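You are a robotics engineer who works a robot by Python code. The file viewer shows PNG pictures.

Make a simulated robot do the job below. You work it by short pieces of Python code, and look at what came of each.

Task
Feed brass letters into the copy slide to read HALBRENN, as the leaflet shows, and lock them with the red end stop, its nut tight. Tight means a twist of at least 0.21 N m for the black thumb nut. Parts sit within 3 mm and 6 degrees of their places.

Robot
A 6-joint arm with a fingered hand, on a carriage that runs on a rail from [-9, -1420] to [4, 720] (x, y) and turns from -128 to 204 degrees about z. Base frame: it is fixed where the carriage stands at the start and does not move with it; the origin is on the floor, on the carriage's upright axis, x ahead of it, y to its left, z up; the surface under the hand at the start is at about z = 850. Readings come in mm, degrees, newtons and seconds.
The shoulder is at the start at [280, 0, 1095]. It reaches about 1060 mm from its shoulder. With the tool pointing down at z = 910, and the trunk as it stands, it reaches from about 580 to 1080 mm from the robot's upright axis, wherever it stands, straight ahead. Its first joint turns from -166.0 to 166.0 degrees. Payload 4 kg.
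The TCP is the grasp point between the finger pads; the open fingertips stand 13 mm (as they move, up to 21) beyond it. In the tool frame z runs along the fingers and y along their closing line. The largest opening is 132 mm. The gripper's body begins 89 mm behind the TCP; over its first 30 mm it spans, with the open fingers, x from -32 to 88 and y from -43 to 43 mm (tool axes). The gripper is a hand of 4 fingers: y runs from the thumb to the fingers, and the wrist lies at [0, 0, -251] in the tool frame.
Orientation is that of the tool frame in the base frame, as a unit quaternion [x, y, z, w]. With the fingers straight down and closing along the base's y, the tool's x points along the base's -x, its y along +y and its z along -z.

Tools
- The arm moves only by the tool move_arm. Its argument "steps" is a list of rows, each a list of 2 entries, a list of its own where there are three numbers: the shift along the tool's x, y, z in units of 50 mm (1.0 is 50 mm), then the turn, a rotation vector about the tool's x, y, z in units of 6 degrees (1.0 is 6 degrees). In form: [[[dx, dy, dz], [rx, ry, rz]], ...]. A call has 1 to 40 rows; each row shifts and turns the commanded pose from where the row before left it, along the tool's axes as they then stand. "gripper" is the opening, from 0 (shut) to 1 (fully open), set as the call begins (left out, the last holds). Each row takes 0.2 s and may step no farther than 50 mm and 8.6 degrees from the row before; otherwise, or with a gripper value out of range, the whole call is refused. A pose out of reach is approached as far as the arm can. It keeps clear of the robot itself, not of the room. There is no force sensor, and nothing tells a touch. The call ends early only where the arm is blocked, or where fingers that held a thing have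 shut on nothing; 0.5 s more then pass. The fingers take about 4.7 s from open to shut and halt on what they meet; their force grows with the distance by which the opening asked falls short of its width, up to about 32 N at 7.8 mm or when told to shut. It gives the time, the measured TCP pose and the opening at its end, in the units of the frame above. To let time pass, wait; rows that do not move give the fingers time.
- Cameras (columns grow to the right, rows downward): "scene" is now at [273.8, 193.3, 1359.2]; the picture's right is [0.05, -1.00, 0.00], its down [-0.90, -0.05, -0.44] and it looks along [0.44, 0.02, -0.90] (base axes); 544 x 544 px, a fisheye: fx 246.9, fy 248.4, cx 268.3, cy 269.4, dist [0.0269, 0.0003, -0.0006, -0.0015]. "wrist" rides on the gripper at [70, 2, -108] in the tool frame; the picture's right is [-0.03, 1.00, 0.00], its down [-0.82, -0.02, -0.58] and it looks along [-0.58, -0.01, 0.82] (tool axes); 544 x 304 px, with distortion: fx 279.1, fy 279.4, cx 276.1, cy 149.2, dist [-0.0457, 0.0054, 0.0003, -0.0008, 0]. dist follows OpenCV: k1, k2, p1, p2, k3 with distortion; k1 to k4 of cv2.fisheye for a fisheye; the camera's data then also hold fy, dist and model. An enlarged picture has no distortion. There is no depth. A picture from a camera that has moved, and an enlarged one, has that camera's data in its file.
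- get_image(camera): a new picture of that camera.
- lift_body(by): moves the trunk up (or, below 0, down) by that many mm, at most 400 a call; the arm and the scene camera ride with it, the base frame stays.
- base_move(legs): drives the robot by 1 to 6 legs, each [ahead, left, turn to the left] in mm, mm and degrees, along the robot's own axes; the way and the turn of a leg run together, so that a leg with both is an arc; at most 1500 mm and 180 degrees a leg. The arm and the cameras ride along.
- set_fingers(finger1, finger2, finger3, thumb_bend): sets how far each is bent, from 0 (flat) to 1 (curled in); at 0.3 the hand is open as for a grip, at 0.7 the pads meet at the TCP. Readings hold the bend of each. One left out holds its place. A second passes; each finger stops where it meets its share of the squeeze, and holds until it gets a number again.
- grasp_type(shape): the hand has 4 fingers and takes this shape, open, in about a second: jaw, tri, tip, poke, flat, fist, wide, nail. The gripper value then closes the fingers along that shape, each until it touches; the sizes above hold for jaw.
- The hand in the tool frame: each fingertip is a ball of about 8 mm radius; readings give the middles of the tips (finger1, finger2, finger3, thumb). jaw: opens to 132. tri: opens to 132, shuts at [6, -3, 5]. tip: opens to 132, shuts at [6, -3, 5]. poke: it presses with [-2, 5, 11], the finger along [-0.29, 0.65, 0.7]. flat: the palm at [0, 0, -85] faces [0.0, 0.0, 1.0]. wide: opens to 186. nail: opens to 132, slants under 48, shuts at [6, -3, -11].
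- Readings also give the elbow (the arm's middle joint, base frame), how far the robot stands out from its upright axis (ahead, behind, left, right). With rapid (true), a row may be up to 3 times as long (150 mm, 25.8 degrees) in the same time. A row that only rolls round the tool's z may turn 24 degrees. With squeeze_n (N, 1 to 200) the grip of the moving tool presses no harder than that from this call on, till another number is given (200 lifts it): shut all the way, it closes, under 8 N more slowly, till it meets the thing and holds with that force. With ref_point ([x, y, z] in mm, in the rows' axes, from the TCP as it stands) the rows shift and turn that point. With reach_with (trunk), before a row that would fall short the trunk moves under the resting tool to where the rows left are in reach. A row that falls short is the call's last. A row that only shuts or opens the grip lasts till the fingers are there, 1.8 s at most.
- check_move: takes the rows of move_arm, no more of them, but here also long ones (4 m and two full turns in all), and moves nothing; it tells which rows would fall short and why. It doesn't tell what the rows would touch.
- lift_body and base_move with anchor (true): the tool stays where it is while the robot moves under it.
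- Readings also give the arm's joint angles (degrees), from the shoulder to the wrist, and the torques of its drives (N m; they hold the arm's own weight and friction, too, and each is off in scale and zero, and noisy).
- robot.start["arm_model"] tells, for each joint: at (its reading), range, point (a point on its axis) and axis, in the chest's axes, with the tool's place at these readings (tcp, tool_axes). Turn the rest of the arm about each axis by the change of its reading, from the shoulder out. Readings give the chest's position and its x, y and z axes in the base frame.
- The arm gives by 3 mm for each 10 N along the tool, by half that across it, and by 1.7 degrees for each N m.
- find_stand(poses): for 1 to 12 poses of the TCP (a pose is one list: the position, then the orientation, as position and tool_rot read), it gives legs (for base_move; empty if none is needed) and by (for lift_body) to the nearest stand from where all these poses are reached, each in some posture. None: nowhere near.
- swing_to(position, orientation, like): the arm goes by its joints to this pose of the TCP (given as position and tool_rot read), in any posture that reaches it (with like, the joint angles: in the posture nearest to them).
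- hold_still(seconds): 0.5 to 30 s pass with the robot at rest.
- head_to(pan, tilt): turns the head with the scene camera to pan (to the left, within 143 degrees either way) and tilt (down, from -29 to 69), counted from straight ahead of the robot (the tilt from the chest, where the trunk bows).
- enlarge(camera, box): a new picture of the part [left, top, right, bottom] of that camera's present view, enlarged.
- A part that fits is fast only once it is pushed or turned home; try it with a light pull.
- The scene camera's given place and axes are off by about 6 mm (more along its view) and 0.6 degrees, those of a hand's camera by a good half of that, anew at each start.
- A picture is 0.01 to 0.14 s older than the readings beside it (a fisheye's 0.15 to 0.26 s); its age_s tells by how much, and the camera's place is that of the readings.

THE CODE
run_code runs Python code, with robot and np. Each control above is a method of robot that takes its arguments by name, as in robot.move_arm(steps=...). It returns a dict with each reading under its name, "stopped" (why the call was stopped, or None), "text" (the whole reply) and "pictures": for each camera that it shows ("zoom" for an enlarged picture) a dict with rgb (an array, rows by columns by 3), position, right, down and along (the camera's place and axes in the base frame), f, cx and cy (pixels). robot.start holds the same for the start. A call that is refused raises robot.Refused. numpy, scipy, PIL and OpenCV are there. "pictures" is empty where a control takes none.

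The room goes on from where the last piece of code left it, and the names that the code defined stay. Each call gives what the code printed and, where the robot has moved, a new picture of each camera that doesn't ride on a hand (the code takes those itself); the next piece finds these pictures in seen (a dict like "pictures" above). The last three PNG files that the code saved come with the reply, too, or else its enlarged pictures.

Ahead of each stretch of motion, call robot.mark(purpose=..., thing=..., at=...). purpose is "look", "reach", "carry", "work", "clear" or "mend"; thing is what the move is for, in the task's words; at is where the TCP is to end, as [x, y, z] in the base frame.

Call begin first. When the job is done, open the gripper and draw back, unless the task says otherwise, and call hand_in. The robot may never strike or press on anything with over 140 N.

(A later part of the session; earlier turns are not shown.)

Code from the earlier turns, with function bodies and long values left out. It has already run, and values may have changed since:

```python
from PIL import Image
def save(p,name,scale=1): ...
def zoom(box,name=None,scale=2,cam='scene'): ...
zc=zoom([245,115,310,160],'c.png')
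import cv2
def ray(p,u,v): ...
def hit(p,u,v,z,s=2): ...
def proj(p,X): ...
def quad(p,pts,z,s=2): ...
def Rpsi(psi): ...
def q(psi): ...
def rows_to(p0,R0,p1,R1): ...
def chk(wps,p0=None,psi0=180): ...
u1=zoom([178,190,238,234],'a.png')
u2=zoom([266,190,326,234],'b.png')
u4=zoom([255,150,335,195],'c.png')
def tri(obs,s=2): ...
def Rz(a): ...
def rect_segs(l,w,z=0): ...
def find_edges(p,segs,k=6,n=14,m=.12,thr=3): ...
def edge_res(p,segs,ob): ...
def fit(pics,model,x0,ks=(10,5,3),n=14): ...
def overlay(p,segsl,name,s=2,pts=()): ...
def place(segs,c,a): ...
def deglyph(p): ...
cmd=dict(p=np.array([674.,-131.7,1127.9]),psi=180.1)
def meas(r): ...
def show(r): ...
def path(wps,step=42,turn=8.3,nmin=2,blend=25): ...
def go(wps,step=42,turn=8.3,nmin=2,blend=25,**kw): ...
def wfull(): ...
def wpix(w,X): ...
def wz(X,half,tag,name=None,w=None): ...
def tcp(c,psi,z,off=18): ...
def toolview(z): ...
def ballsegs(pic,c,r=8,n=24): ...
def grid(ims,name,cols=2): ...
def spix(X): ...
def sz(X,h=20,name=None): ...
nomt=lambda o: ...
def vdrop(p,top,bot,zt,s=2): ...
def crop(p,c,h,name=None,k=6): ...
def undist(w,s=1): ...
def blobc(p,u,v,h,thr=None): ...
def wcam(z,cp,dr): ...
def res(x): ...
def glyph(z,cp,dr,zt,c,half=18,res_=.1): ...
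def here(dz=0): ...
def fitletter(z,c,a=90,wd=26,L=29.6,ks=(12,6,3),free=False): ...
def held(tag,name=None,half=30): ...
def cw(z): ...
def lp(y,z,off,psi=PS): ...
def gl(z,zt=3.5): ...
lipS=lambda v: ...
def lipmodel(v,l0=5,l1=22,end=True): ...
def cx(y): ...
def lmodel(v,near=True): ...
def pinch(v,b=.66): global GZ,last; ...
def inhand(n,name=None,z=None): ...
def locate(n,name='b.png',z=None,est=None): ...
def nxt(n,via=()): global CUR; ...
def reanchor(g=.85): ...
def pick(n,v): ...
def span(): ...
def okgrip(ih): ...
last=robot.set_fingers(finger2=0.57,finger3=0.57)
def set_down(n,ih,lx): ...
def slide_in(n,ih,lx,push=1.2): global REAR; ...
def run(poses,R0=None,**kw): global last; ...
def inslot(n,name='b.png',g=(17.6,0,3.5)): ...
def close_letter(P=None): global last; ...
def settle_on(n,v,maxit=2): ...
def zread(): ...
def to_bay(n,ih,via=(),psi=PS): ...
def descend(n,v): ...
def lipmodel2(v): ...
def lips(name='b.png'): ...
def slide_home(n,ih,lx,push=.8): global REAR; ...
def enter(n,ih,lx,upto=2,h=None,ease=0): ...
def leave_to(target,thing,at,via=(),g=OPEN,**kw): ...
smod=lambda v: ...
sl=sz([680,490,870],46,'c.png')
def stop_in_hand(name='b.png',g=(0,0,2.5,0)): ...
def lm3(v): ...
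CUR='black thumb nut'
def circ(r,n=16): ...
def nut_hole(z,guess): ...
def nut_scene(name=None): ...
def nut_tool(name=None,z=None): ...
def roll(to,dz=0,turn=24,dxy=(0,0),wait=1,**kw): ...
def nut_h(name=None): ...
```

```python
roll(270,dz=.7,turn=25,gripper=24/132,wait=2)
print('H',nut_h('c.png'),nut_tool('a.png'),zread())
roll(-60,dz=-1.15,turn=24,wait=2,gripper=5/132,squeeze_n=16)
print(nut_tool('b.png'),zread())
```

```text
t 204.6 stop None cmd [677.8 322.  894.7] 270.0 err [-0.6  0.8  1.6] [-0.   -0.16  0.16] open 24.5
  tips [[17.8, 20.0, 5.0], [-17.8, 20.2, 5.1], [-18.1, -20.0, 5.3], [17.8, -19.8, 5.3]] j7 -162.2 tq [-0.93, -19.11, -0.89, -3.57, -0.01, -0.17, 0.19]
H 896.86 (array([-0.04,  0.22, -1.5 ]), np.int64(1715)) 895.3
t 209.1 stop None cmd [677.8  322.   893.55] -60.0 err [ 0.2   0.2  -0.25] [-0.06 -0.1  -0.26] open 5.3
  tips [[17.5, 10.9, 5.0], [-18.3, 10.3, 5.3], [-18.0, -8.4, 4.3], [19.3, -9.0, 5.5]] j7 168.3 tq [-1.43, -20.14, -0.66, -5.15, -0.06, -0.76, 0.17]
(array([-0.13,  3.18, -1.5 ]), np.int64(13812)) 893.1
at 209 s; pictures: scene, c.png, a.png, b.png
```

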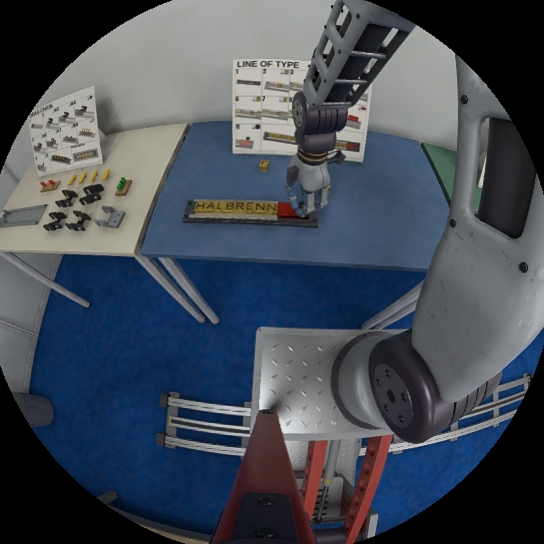

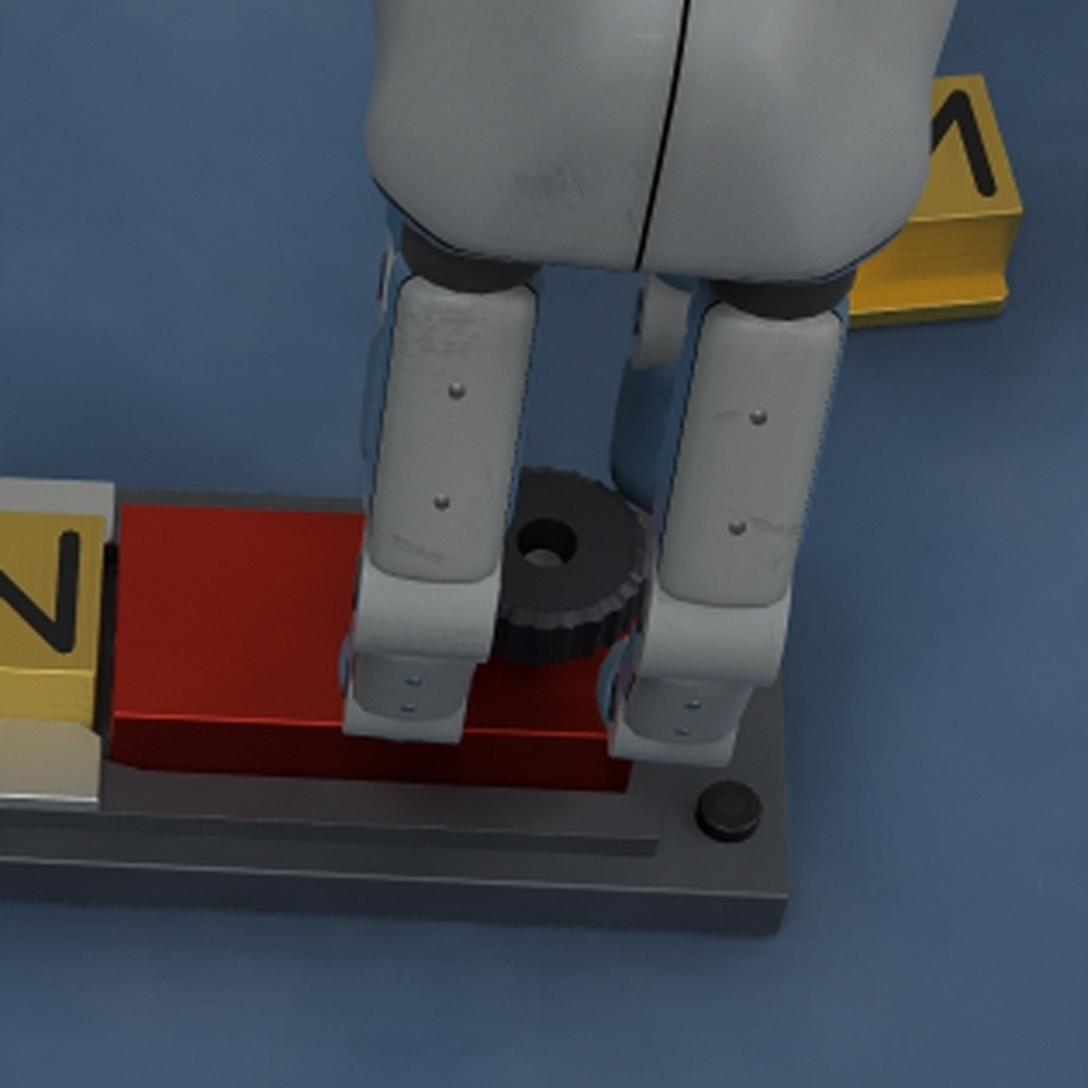

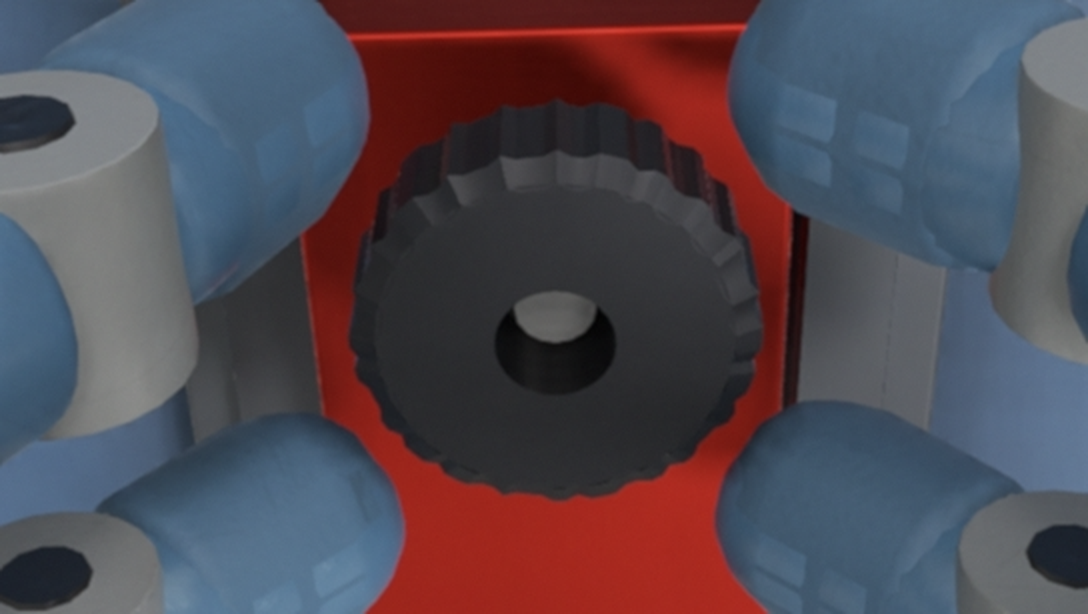

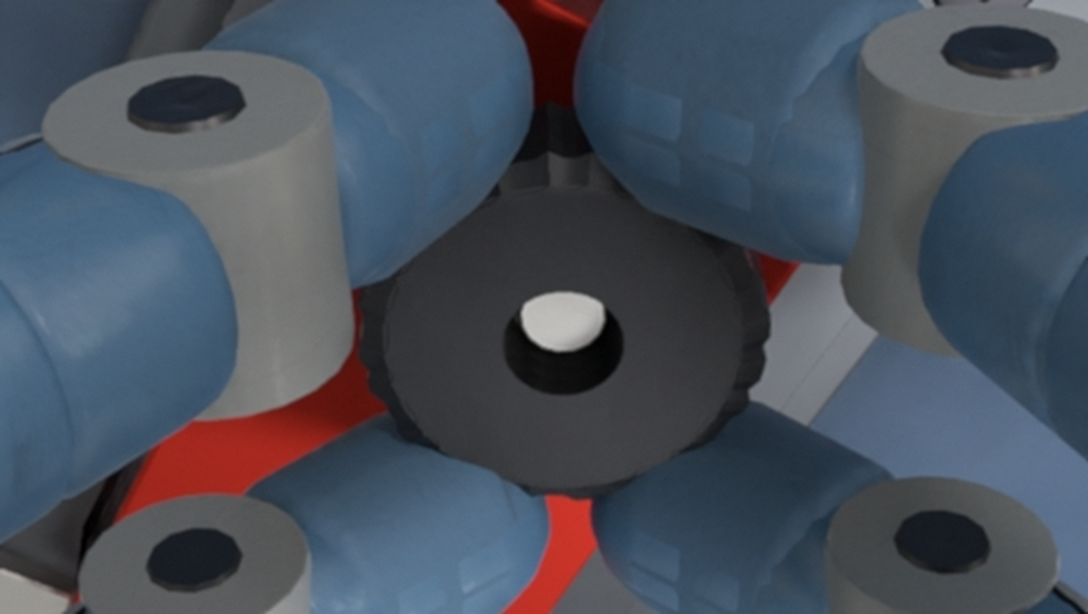

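```python
roll(270,dz=0,turn=25,gripper=24/132,wait=1)
print('H',nut_h('c.png'),zread());wz(cmd['p']+[0,0,-3],22,'nut','a.png')
roll(-60,dz=-1.15,turn=24,wait=2,gripper=5/132,squeeze_n=16)
wz(cmd['p']+[0,0,-3],22,'nut','b.png');print(zread())
```

```text
t 213.9 stop None cmd [677.8  322.   893.55] 270.0 err [ 0.3   0.6  -0.75] [ 0.08 -0.08  0.16] open 24.1
  tips [[17.5, 19.9, 4.7], [-18.0, 19.9, 5.0], [-17.8, -20.0, 5.0], [18.4, -19.8, 4.7]] j7 -162.4 tq [-0.83, -19.84, -0.73, -3.67, 0.12, -0.02, 0.11]
H 895.77 892.4
t 218.4 stop None cmd [677.8 322.  892.4] -60.0 err [-0.6  1.2 -0.7] [-0.16 -0.04 -0.  ] open 4.7
  tips [[17.7, 9.3, 5.0], [-17.9, 10.0, 4.6], [-18.2, -8.9, 4.5], [18.8, -8.7, 5.0]] j7 168.4 tq [-1.12, -19.06, -0.6, -3.63, 0.1, -0.28, 0.16]
891.75
at 218 s; pictures: scene, c.png, a.png, b.png
```

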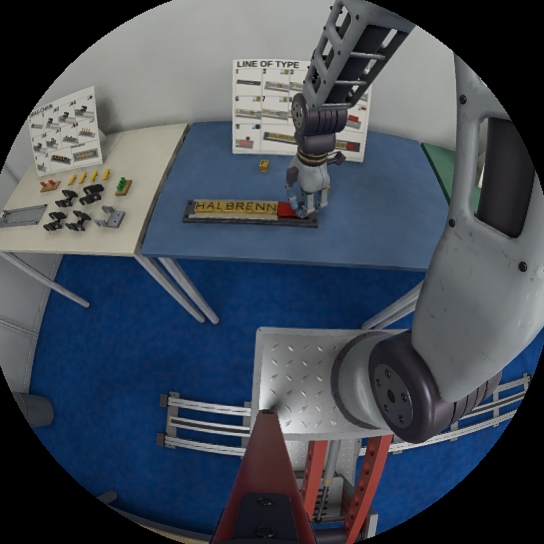

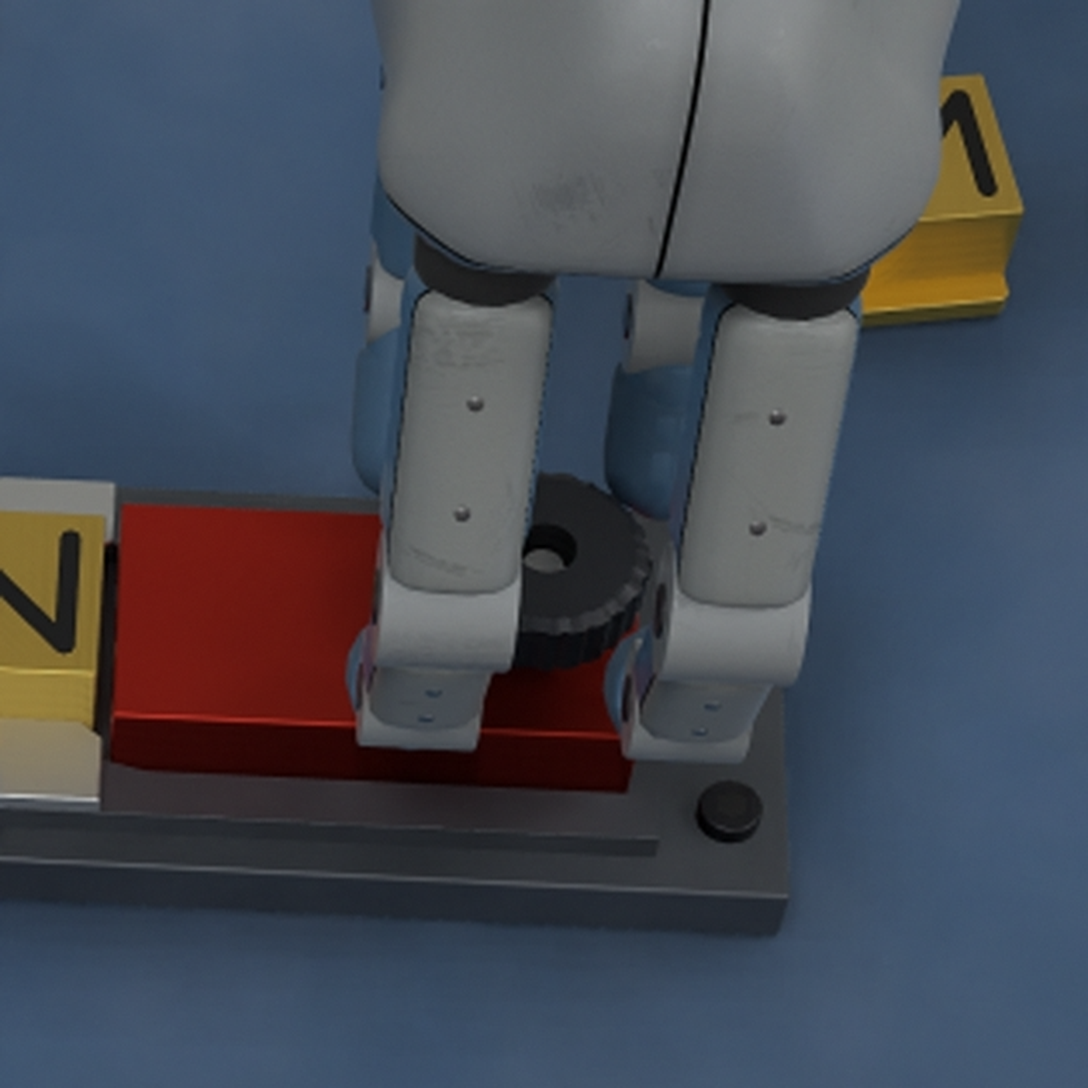

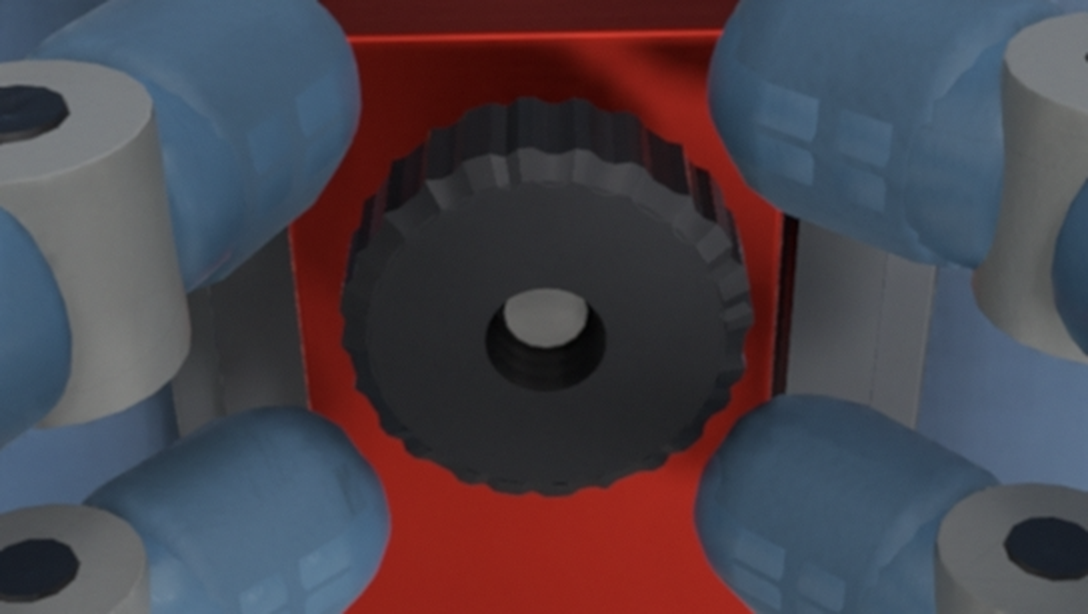

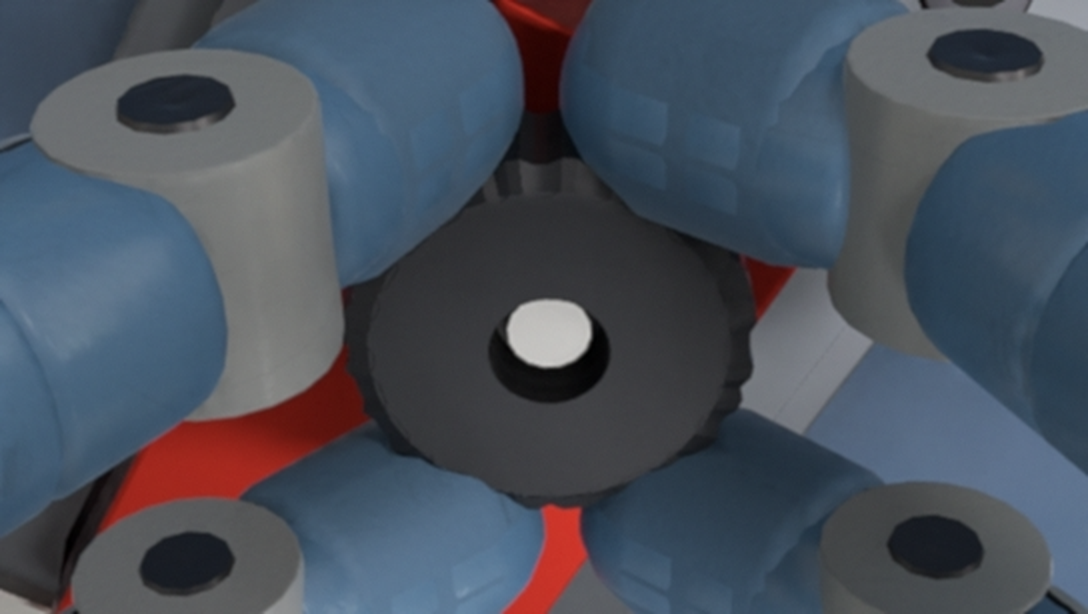

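```python
roll(270,dz=0,turn=25,gripper=24/132,wait=1)
print('H',nut_h(),zread());ims=[Image.fromarray(wz(cmd['p']+[0,0,-3],22,'nut')['rgb'])]
for i,a in enumerate((160,50,-60)):
    kw=dict(gripper=5/132,squeeze_n=16) if i==0 else {}
    roll(a,dz=-.35,turn=20,wait=2 if i==0 else 0,**kw);ims.append(Image.fromarray(wz(cmd['p']+[0,0,-3],22,'nut')['rgb']))
    if last['joint torques'][6]>.34: break
grid(ims,'b.png')
```

```text
t 223.0 stop None cmd [677.8 322.  892.4] 270.0 err [ 0.4  0.9 -0.3] [-0.16 -0.16  0.  ] open 26.0
  tips [[18.1, 20.1, 5.4], [-18.5, 20.3, 4.2], [-18.6, -20.2, 5.3], [18.5, -20.2, 4.8]] j7 -161.9 tq [-1.33, -20.0, -0.69, -4.05, -0.08, -0.11, 0.25]
H 894.41 891.6999999999999
t 226.2 stop None cmd [677.8  322.   892.05] 160.0 err [ 0.4   1.1  -0.85] [0.02 0.11 0.89] open 4.1
  tips [[17.8, 3.8, 2.6], [-17.7, 11.9, 5.9], [-17.5, -0.1, 1.7], [19.4, -11.3, 4.8]] j7 -53.2 tq [0.91, -20.48, -0.24, -2.35, 0.49, 0.2, 0.84]
at 226 s; pictures: scene, b.png
```

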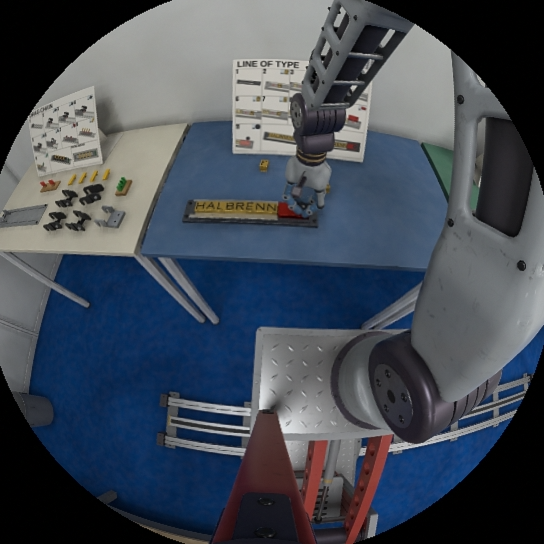

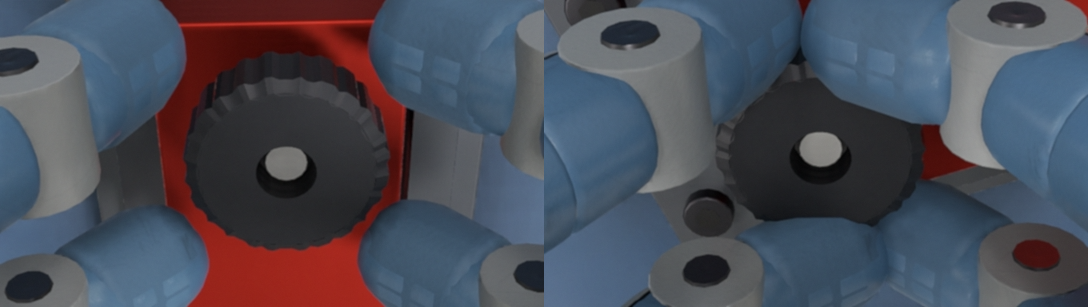

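```python
robot.mark(purpose='clear',thing=CUR,at=[690,200,1020])
run([here(),here(),here(1)]+path([here(70),[690,200,1020,160]],step=35,blend=30).tolist(),gripper=80/132,squeeze_n=200)
sz([680,345,875],22);sA=sz([680,345,875],22,'b.png');sB=sz([690,455,870],72,'a.png');sC=sz([680,540,870],34,'c.png')
print('nut',[hit(sA,*(proj(sA,[678.15,321.2,893.2])*2+.5),893.2)])
for n,g in (('M',(785.5,260,8,30.4,32)),('F',(863,431,-12,30.4,23))):
    a=sz([g[0],g[1],870],20);deglyph(a);mod=lambda v:place(rect_segs(v[3],v[4]),[v[0],v[1],870],v[2])
    print(n,fit([u4],mod,g,ks=(10,6,3))[0],fit([a],mod,g,ks=(10,6,3))[0])
```

```text
t 229.7 stop None cmd [ 690.  200. 1020.] 160.0 err [-2.1  0.3 -0.5] [-0.13 -0.09 -0.04] open 79.2
  tips [[17.5, 47.9, 4.7], [-18.1, 47.9, 4.7], [-18.4, -47.7, 4.9], [17.6, -48.6, 4.8]] j7 -69.0 tq [-1.67, -15.04, -0.33, -6.07, -0.08, -0.02, 0.12]
nut [array([678.19, 321.21, 893.2 ])]
M [785.47 257.9    9.29  30.64  32.32] [785.2  257.91   9.36  30.63  32.27]
F [863.64 429.24  -9.64  30.96  22.22] [863.42 429.35  -9.54  30.85  22.21]
at 230 s; pictures: scene, b.png, a.png, c.png
```

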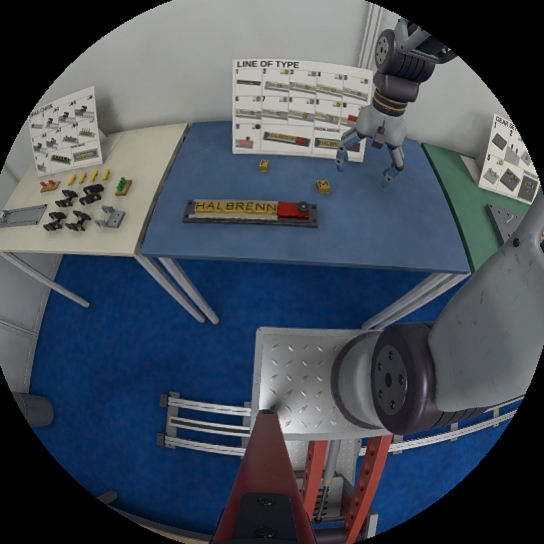

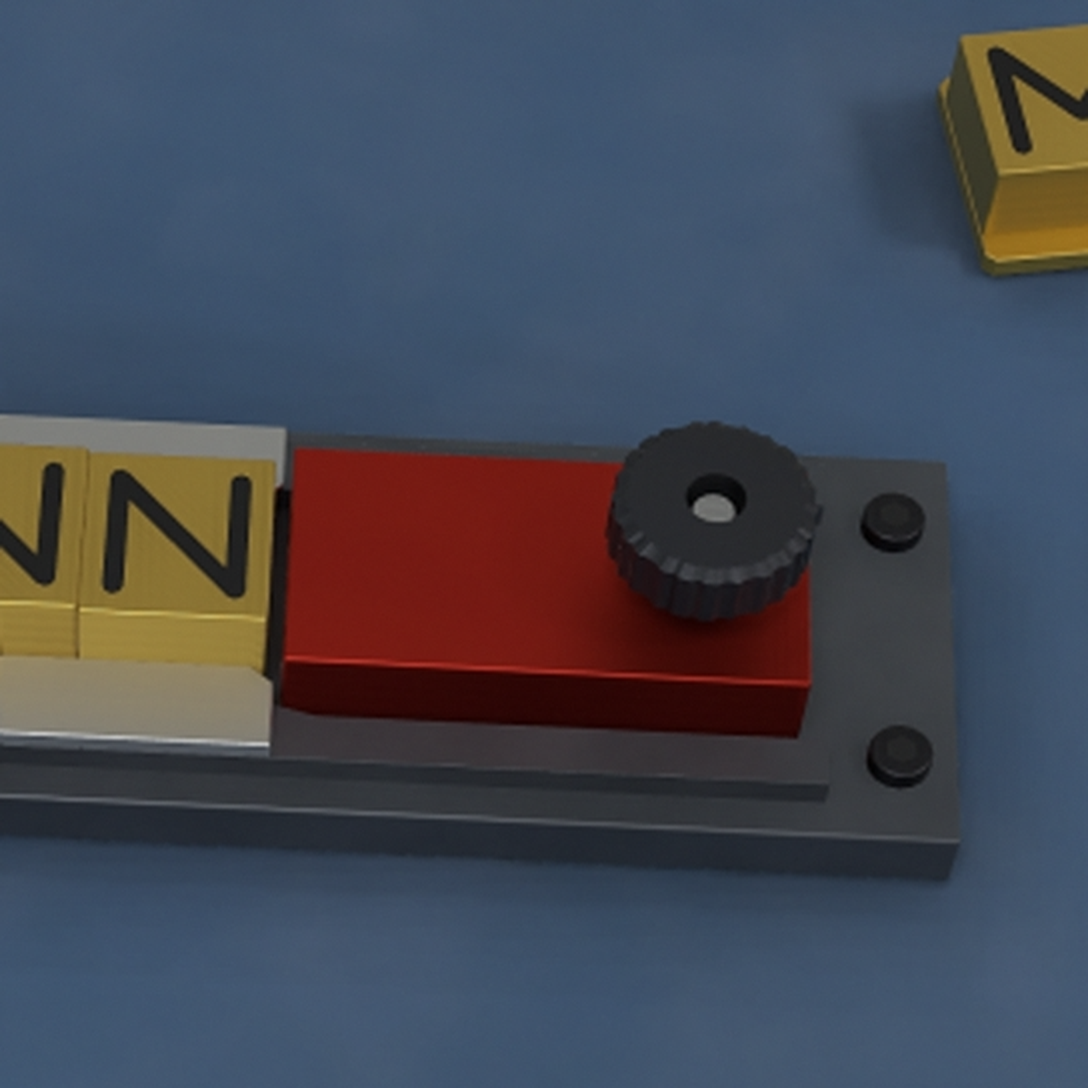

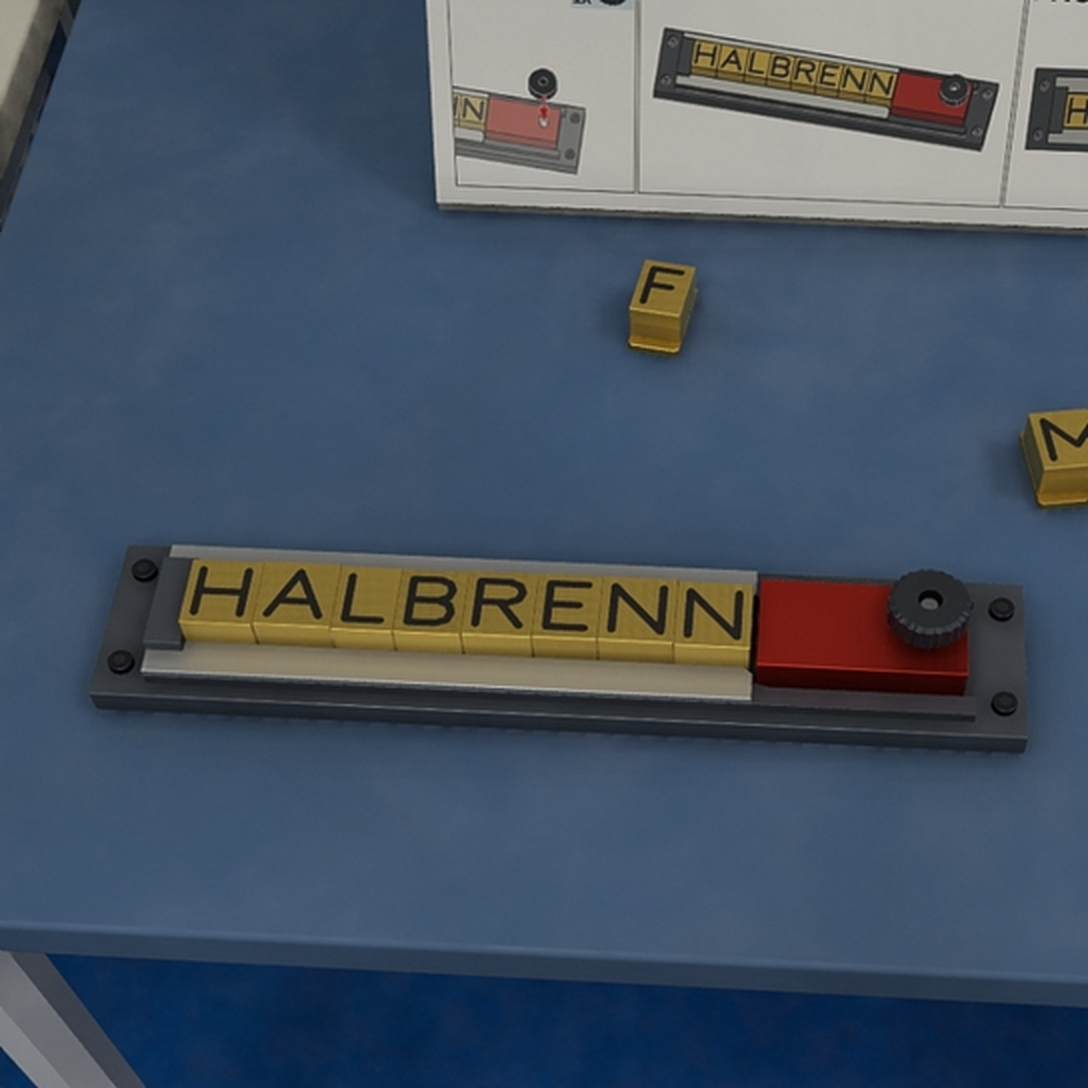

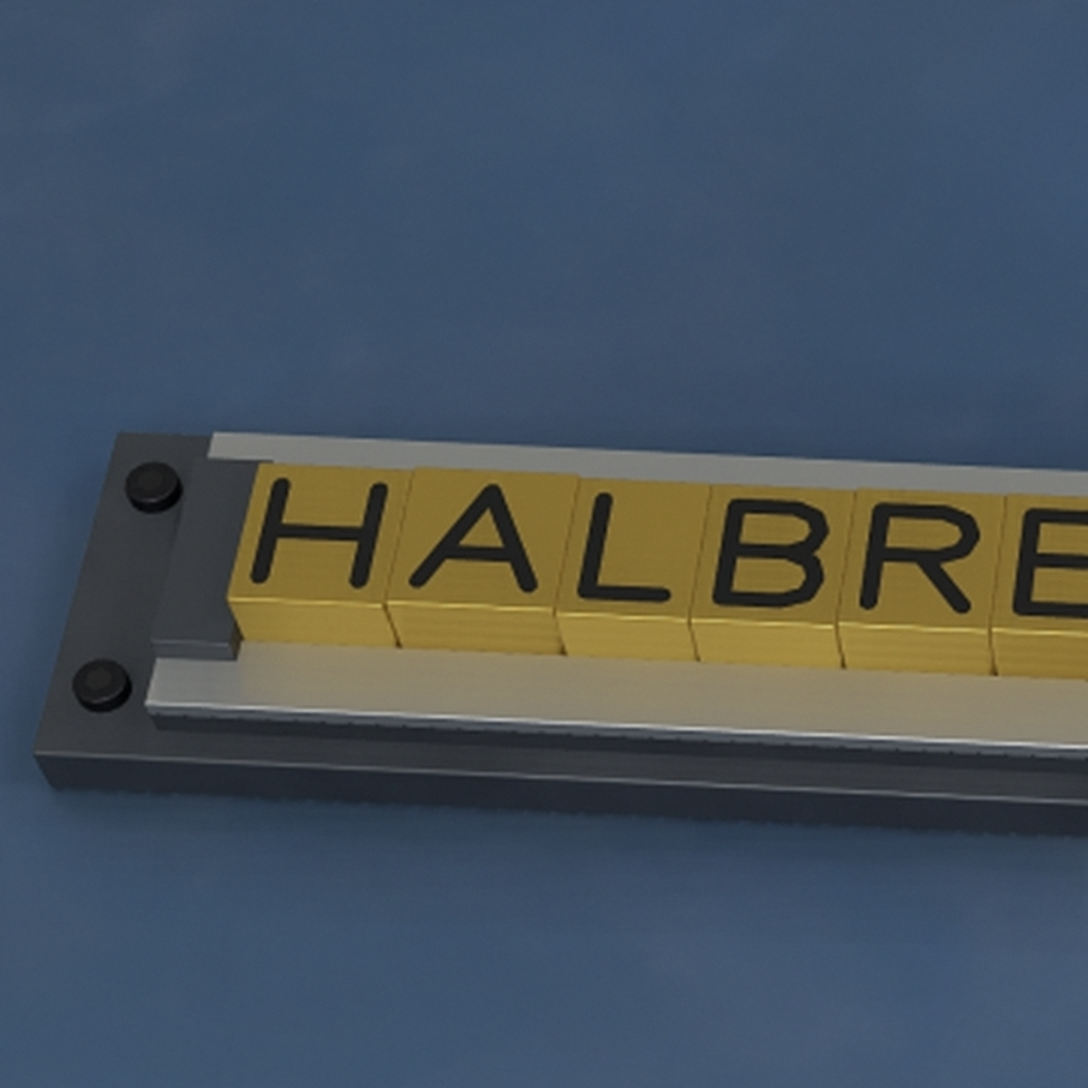

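```python
src=np.float32([[142,512],[904,543],[887,722],[142,691]])/2-.25
Lp=351.;Wp=72.;k=3.
Hm=cv2.getPerspectiveTransform(src,np.float32([[0,0],[Lp*k,0],[Lp*k,Wp*k],[0,Wp*k]])+10)
leaf=cv2.warpPerspective(zc['rgb'],Hm,(int(Lp*k)+20,int(Wp*k)+20),flags=cv2.INTER_CUBIC)
C=[hit(u1,240,324,863.1),hit(u2,928,414,863.1),hit(u2,938,792,863.1),hit(u1,144,687,863.1)];print(np.linalg.norm(C[0]-C[1]),np.linalg.norm(C[3]-C[2]),np.linalg.norm(C[1]-C[2]))
def rect(p,zt):
    s=np.float32([proj(p,[c_[0],c_[1],zt]) for c_ in C]);M=cv2.getPerspectiveTransform(s,np.float32([[0,0],[Lp*k,0],[Lp*k,Wp*k],[0,Wp*k]])+10)
    return cv2.warpPerspective(p['rgb'],M,leaf.shape[1::-1],flags=cv2.INTER_CUBIC)
real=rect(sl,881.1);real2=rect(sB,877)
Image.fromarray(np.vstack([leaf,real,real2])).save('a.png')
def glyphs(im):
    f=im.astype(float);br=(f[...,0]-f[...,2]>45)&(f[...,1]-f[...,2]>30);m=~br;m[:80]=0;m[156:]=0;m=cv2.morphologyEx(m.astype(np.uint8),cv2.MORPH_OPEN,np.ones((4,4),np.uint8))
    n,l,st,ce=cv2.connectedComponentsWithStats(m);return sorted(round((c_[0]-10)/k,1) for s_,c_ in zip(st[1:],ce[1:]) if 35<s_[2]<85 and 50<s_[3]<76)
print(glyphs(leaf));print(glyphs(real))
```

```text
351.6877068957184 350.63194645140516 72.13892982940338
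[np.float64(49.1), np.float64(77.7), np.float64(100.1), np.float64(127.5), np.float64(152.9), np.float64(177.2), np.float64(205.3), np.float64(233.8)]
[np.float64(48.5), np.float64(76.8), np.float64(99.2), np.float64(126.8), np.float64(152.0), np.float64(176.1), np.float64(204.6), np.float64(232.9)]
at 230 s; pictures: a.png
```

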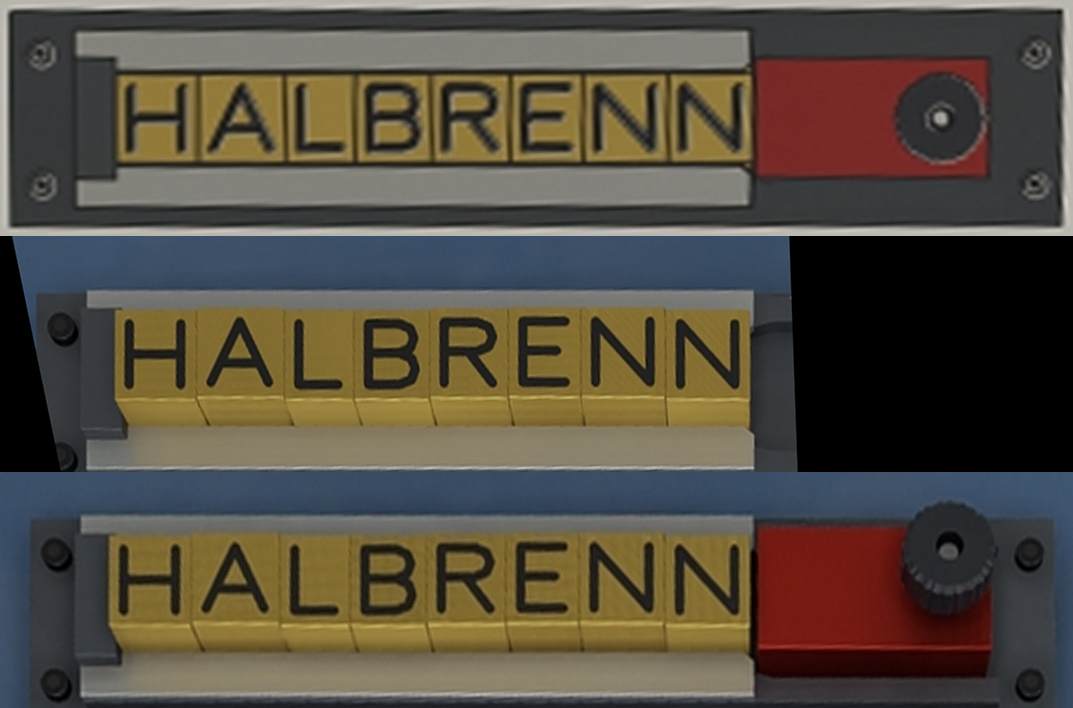

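Request:
hand_in()

```text
Handed in.
```

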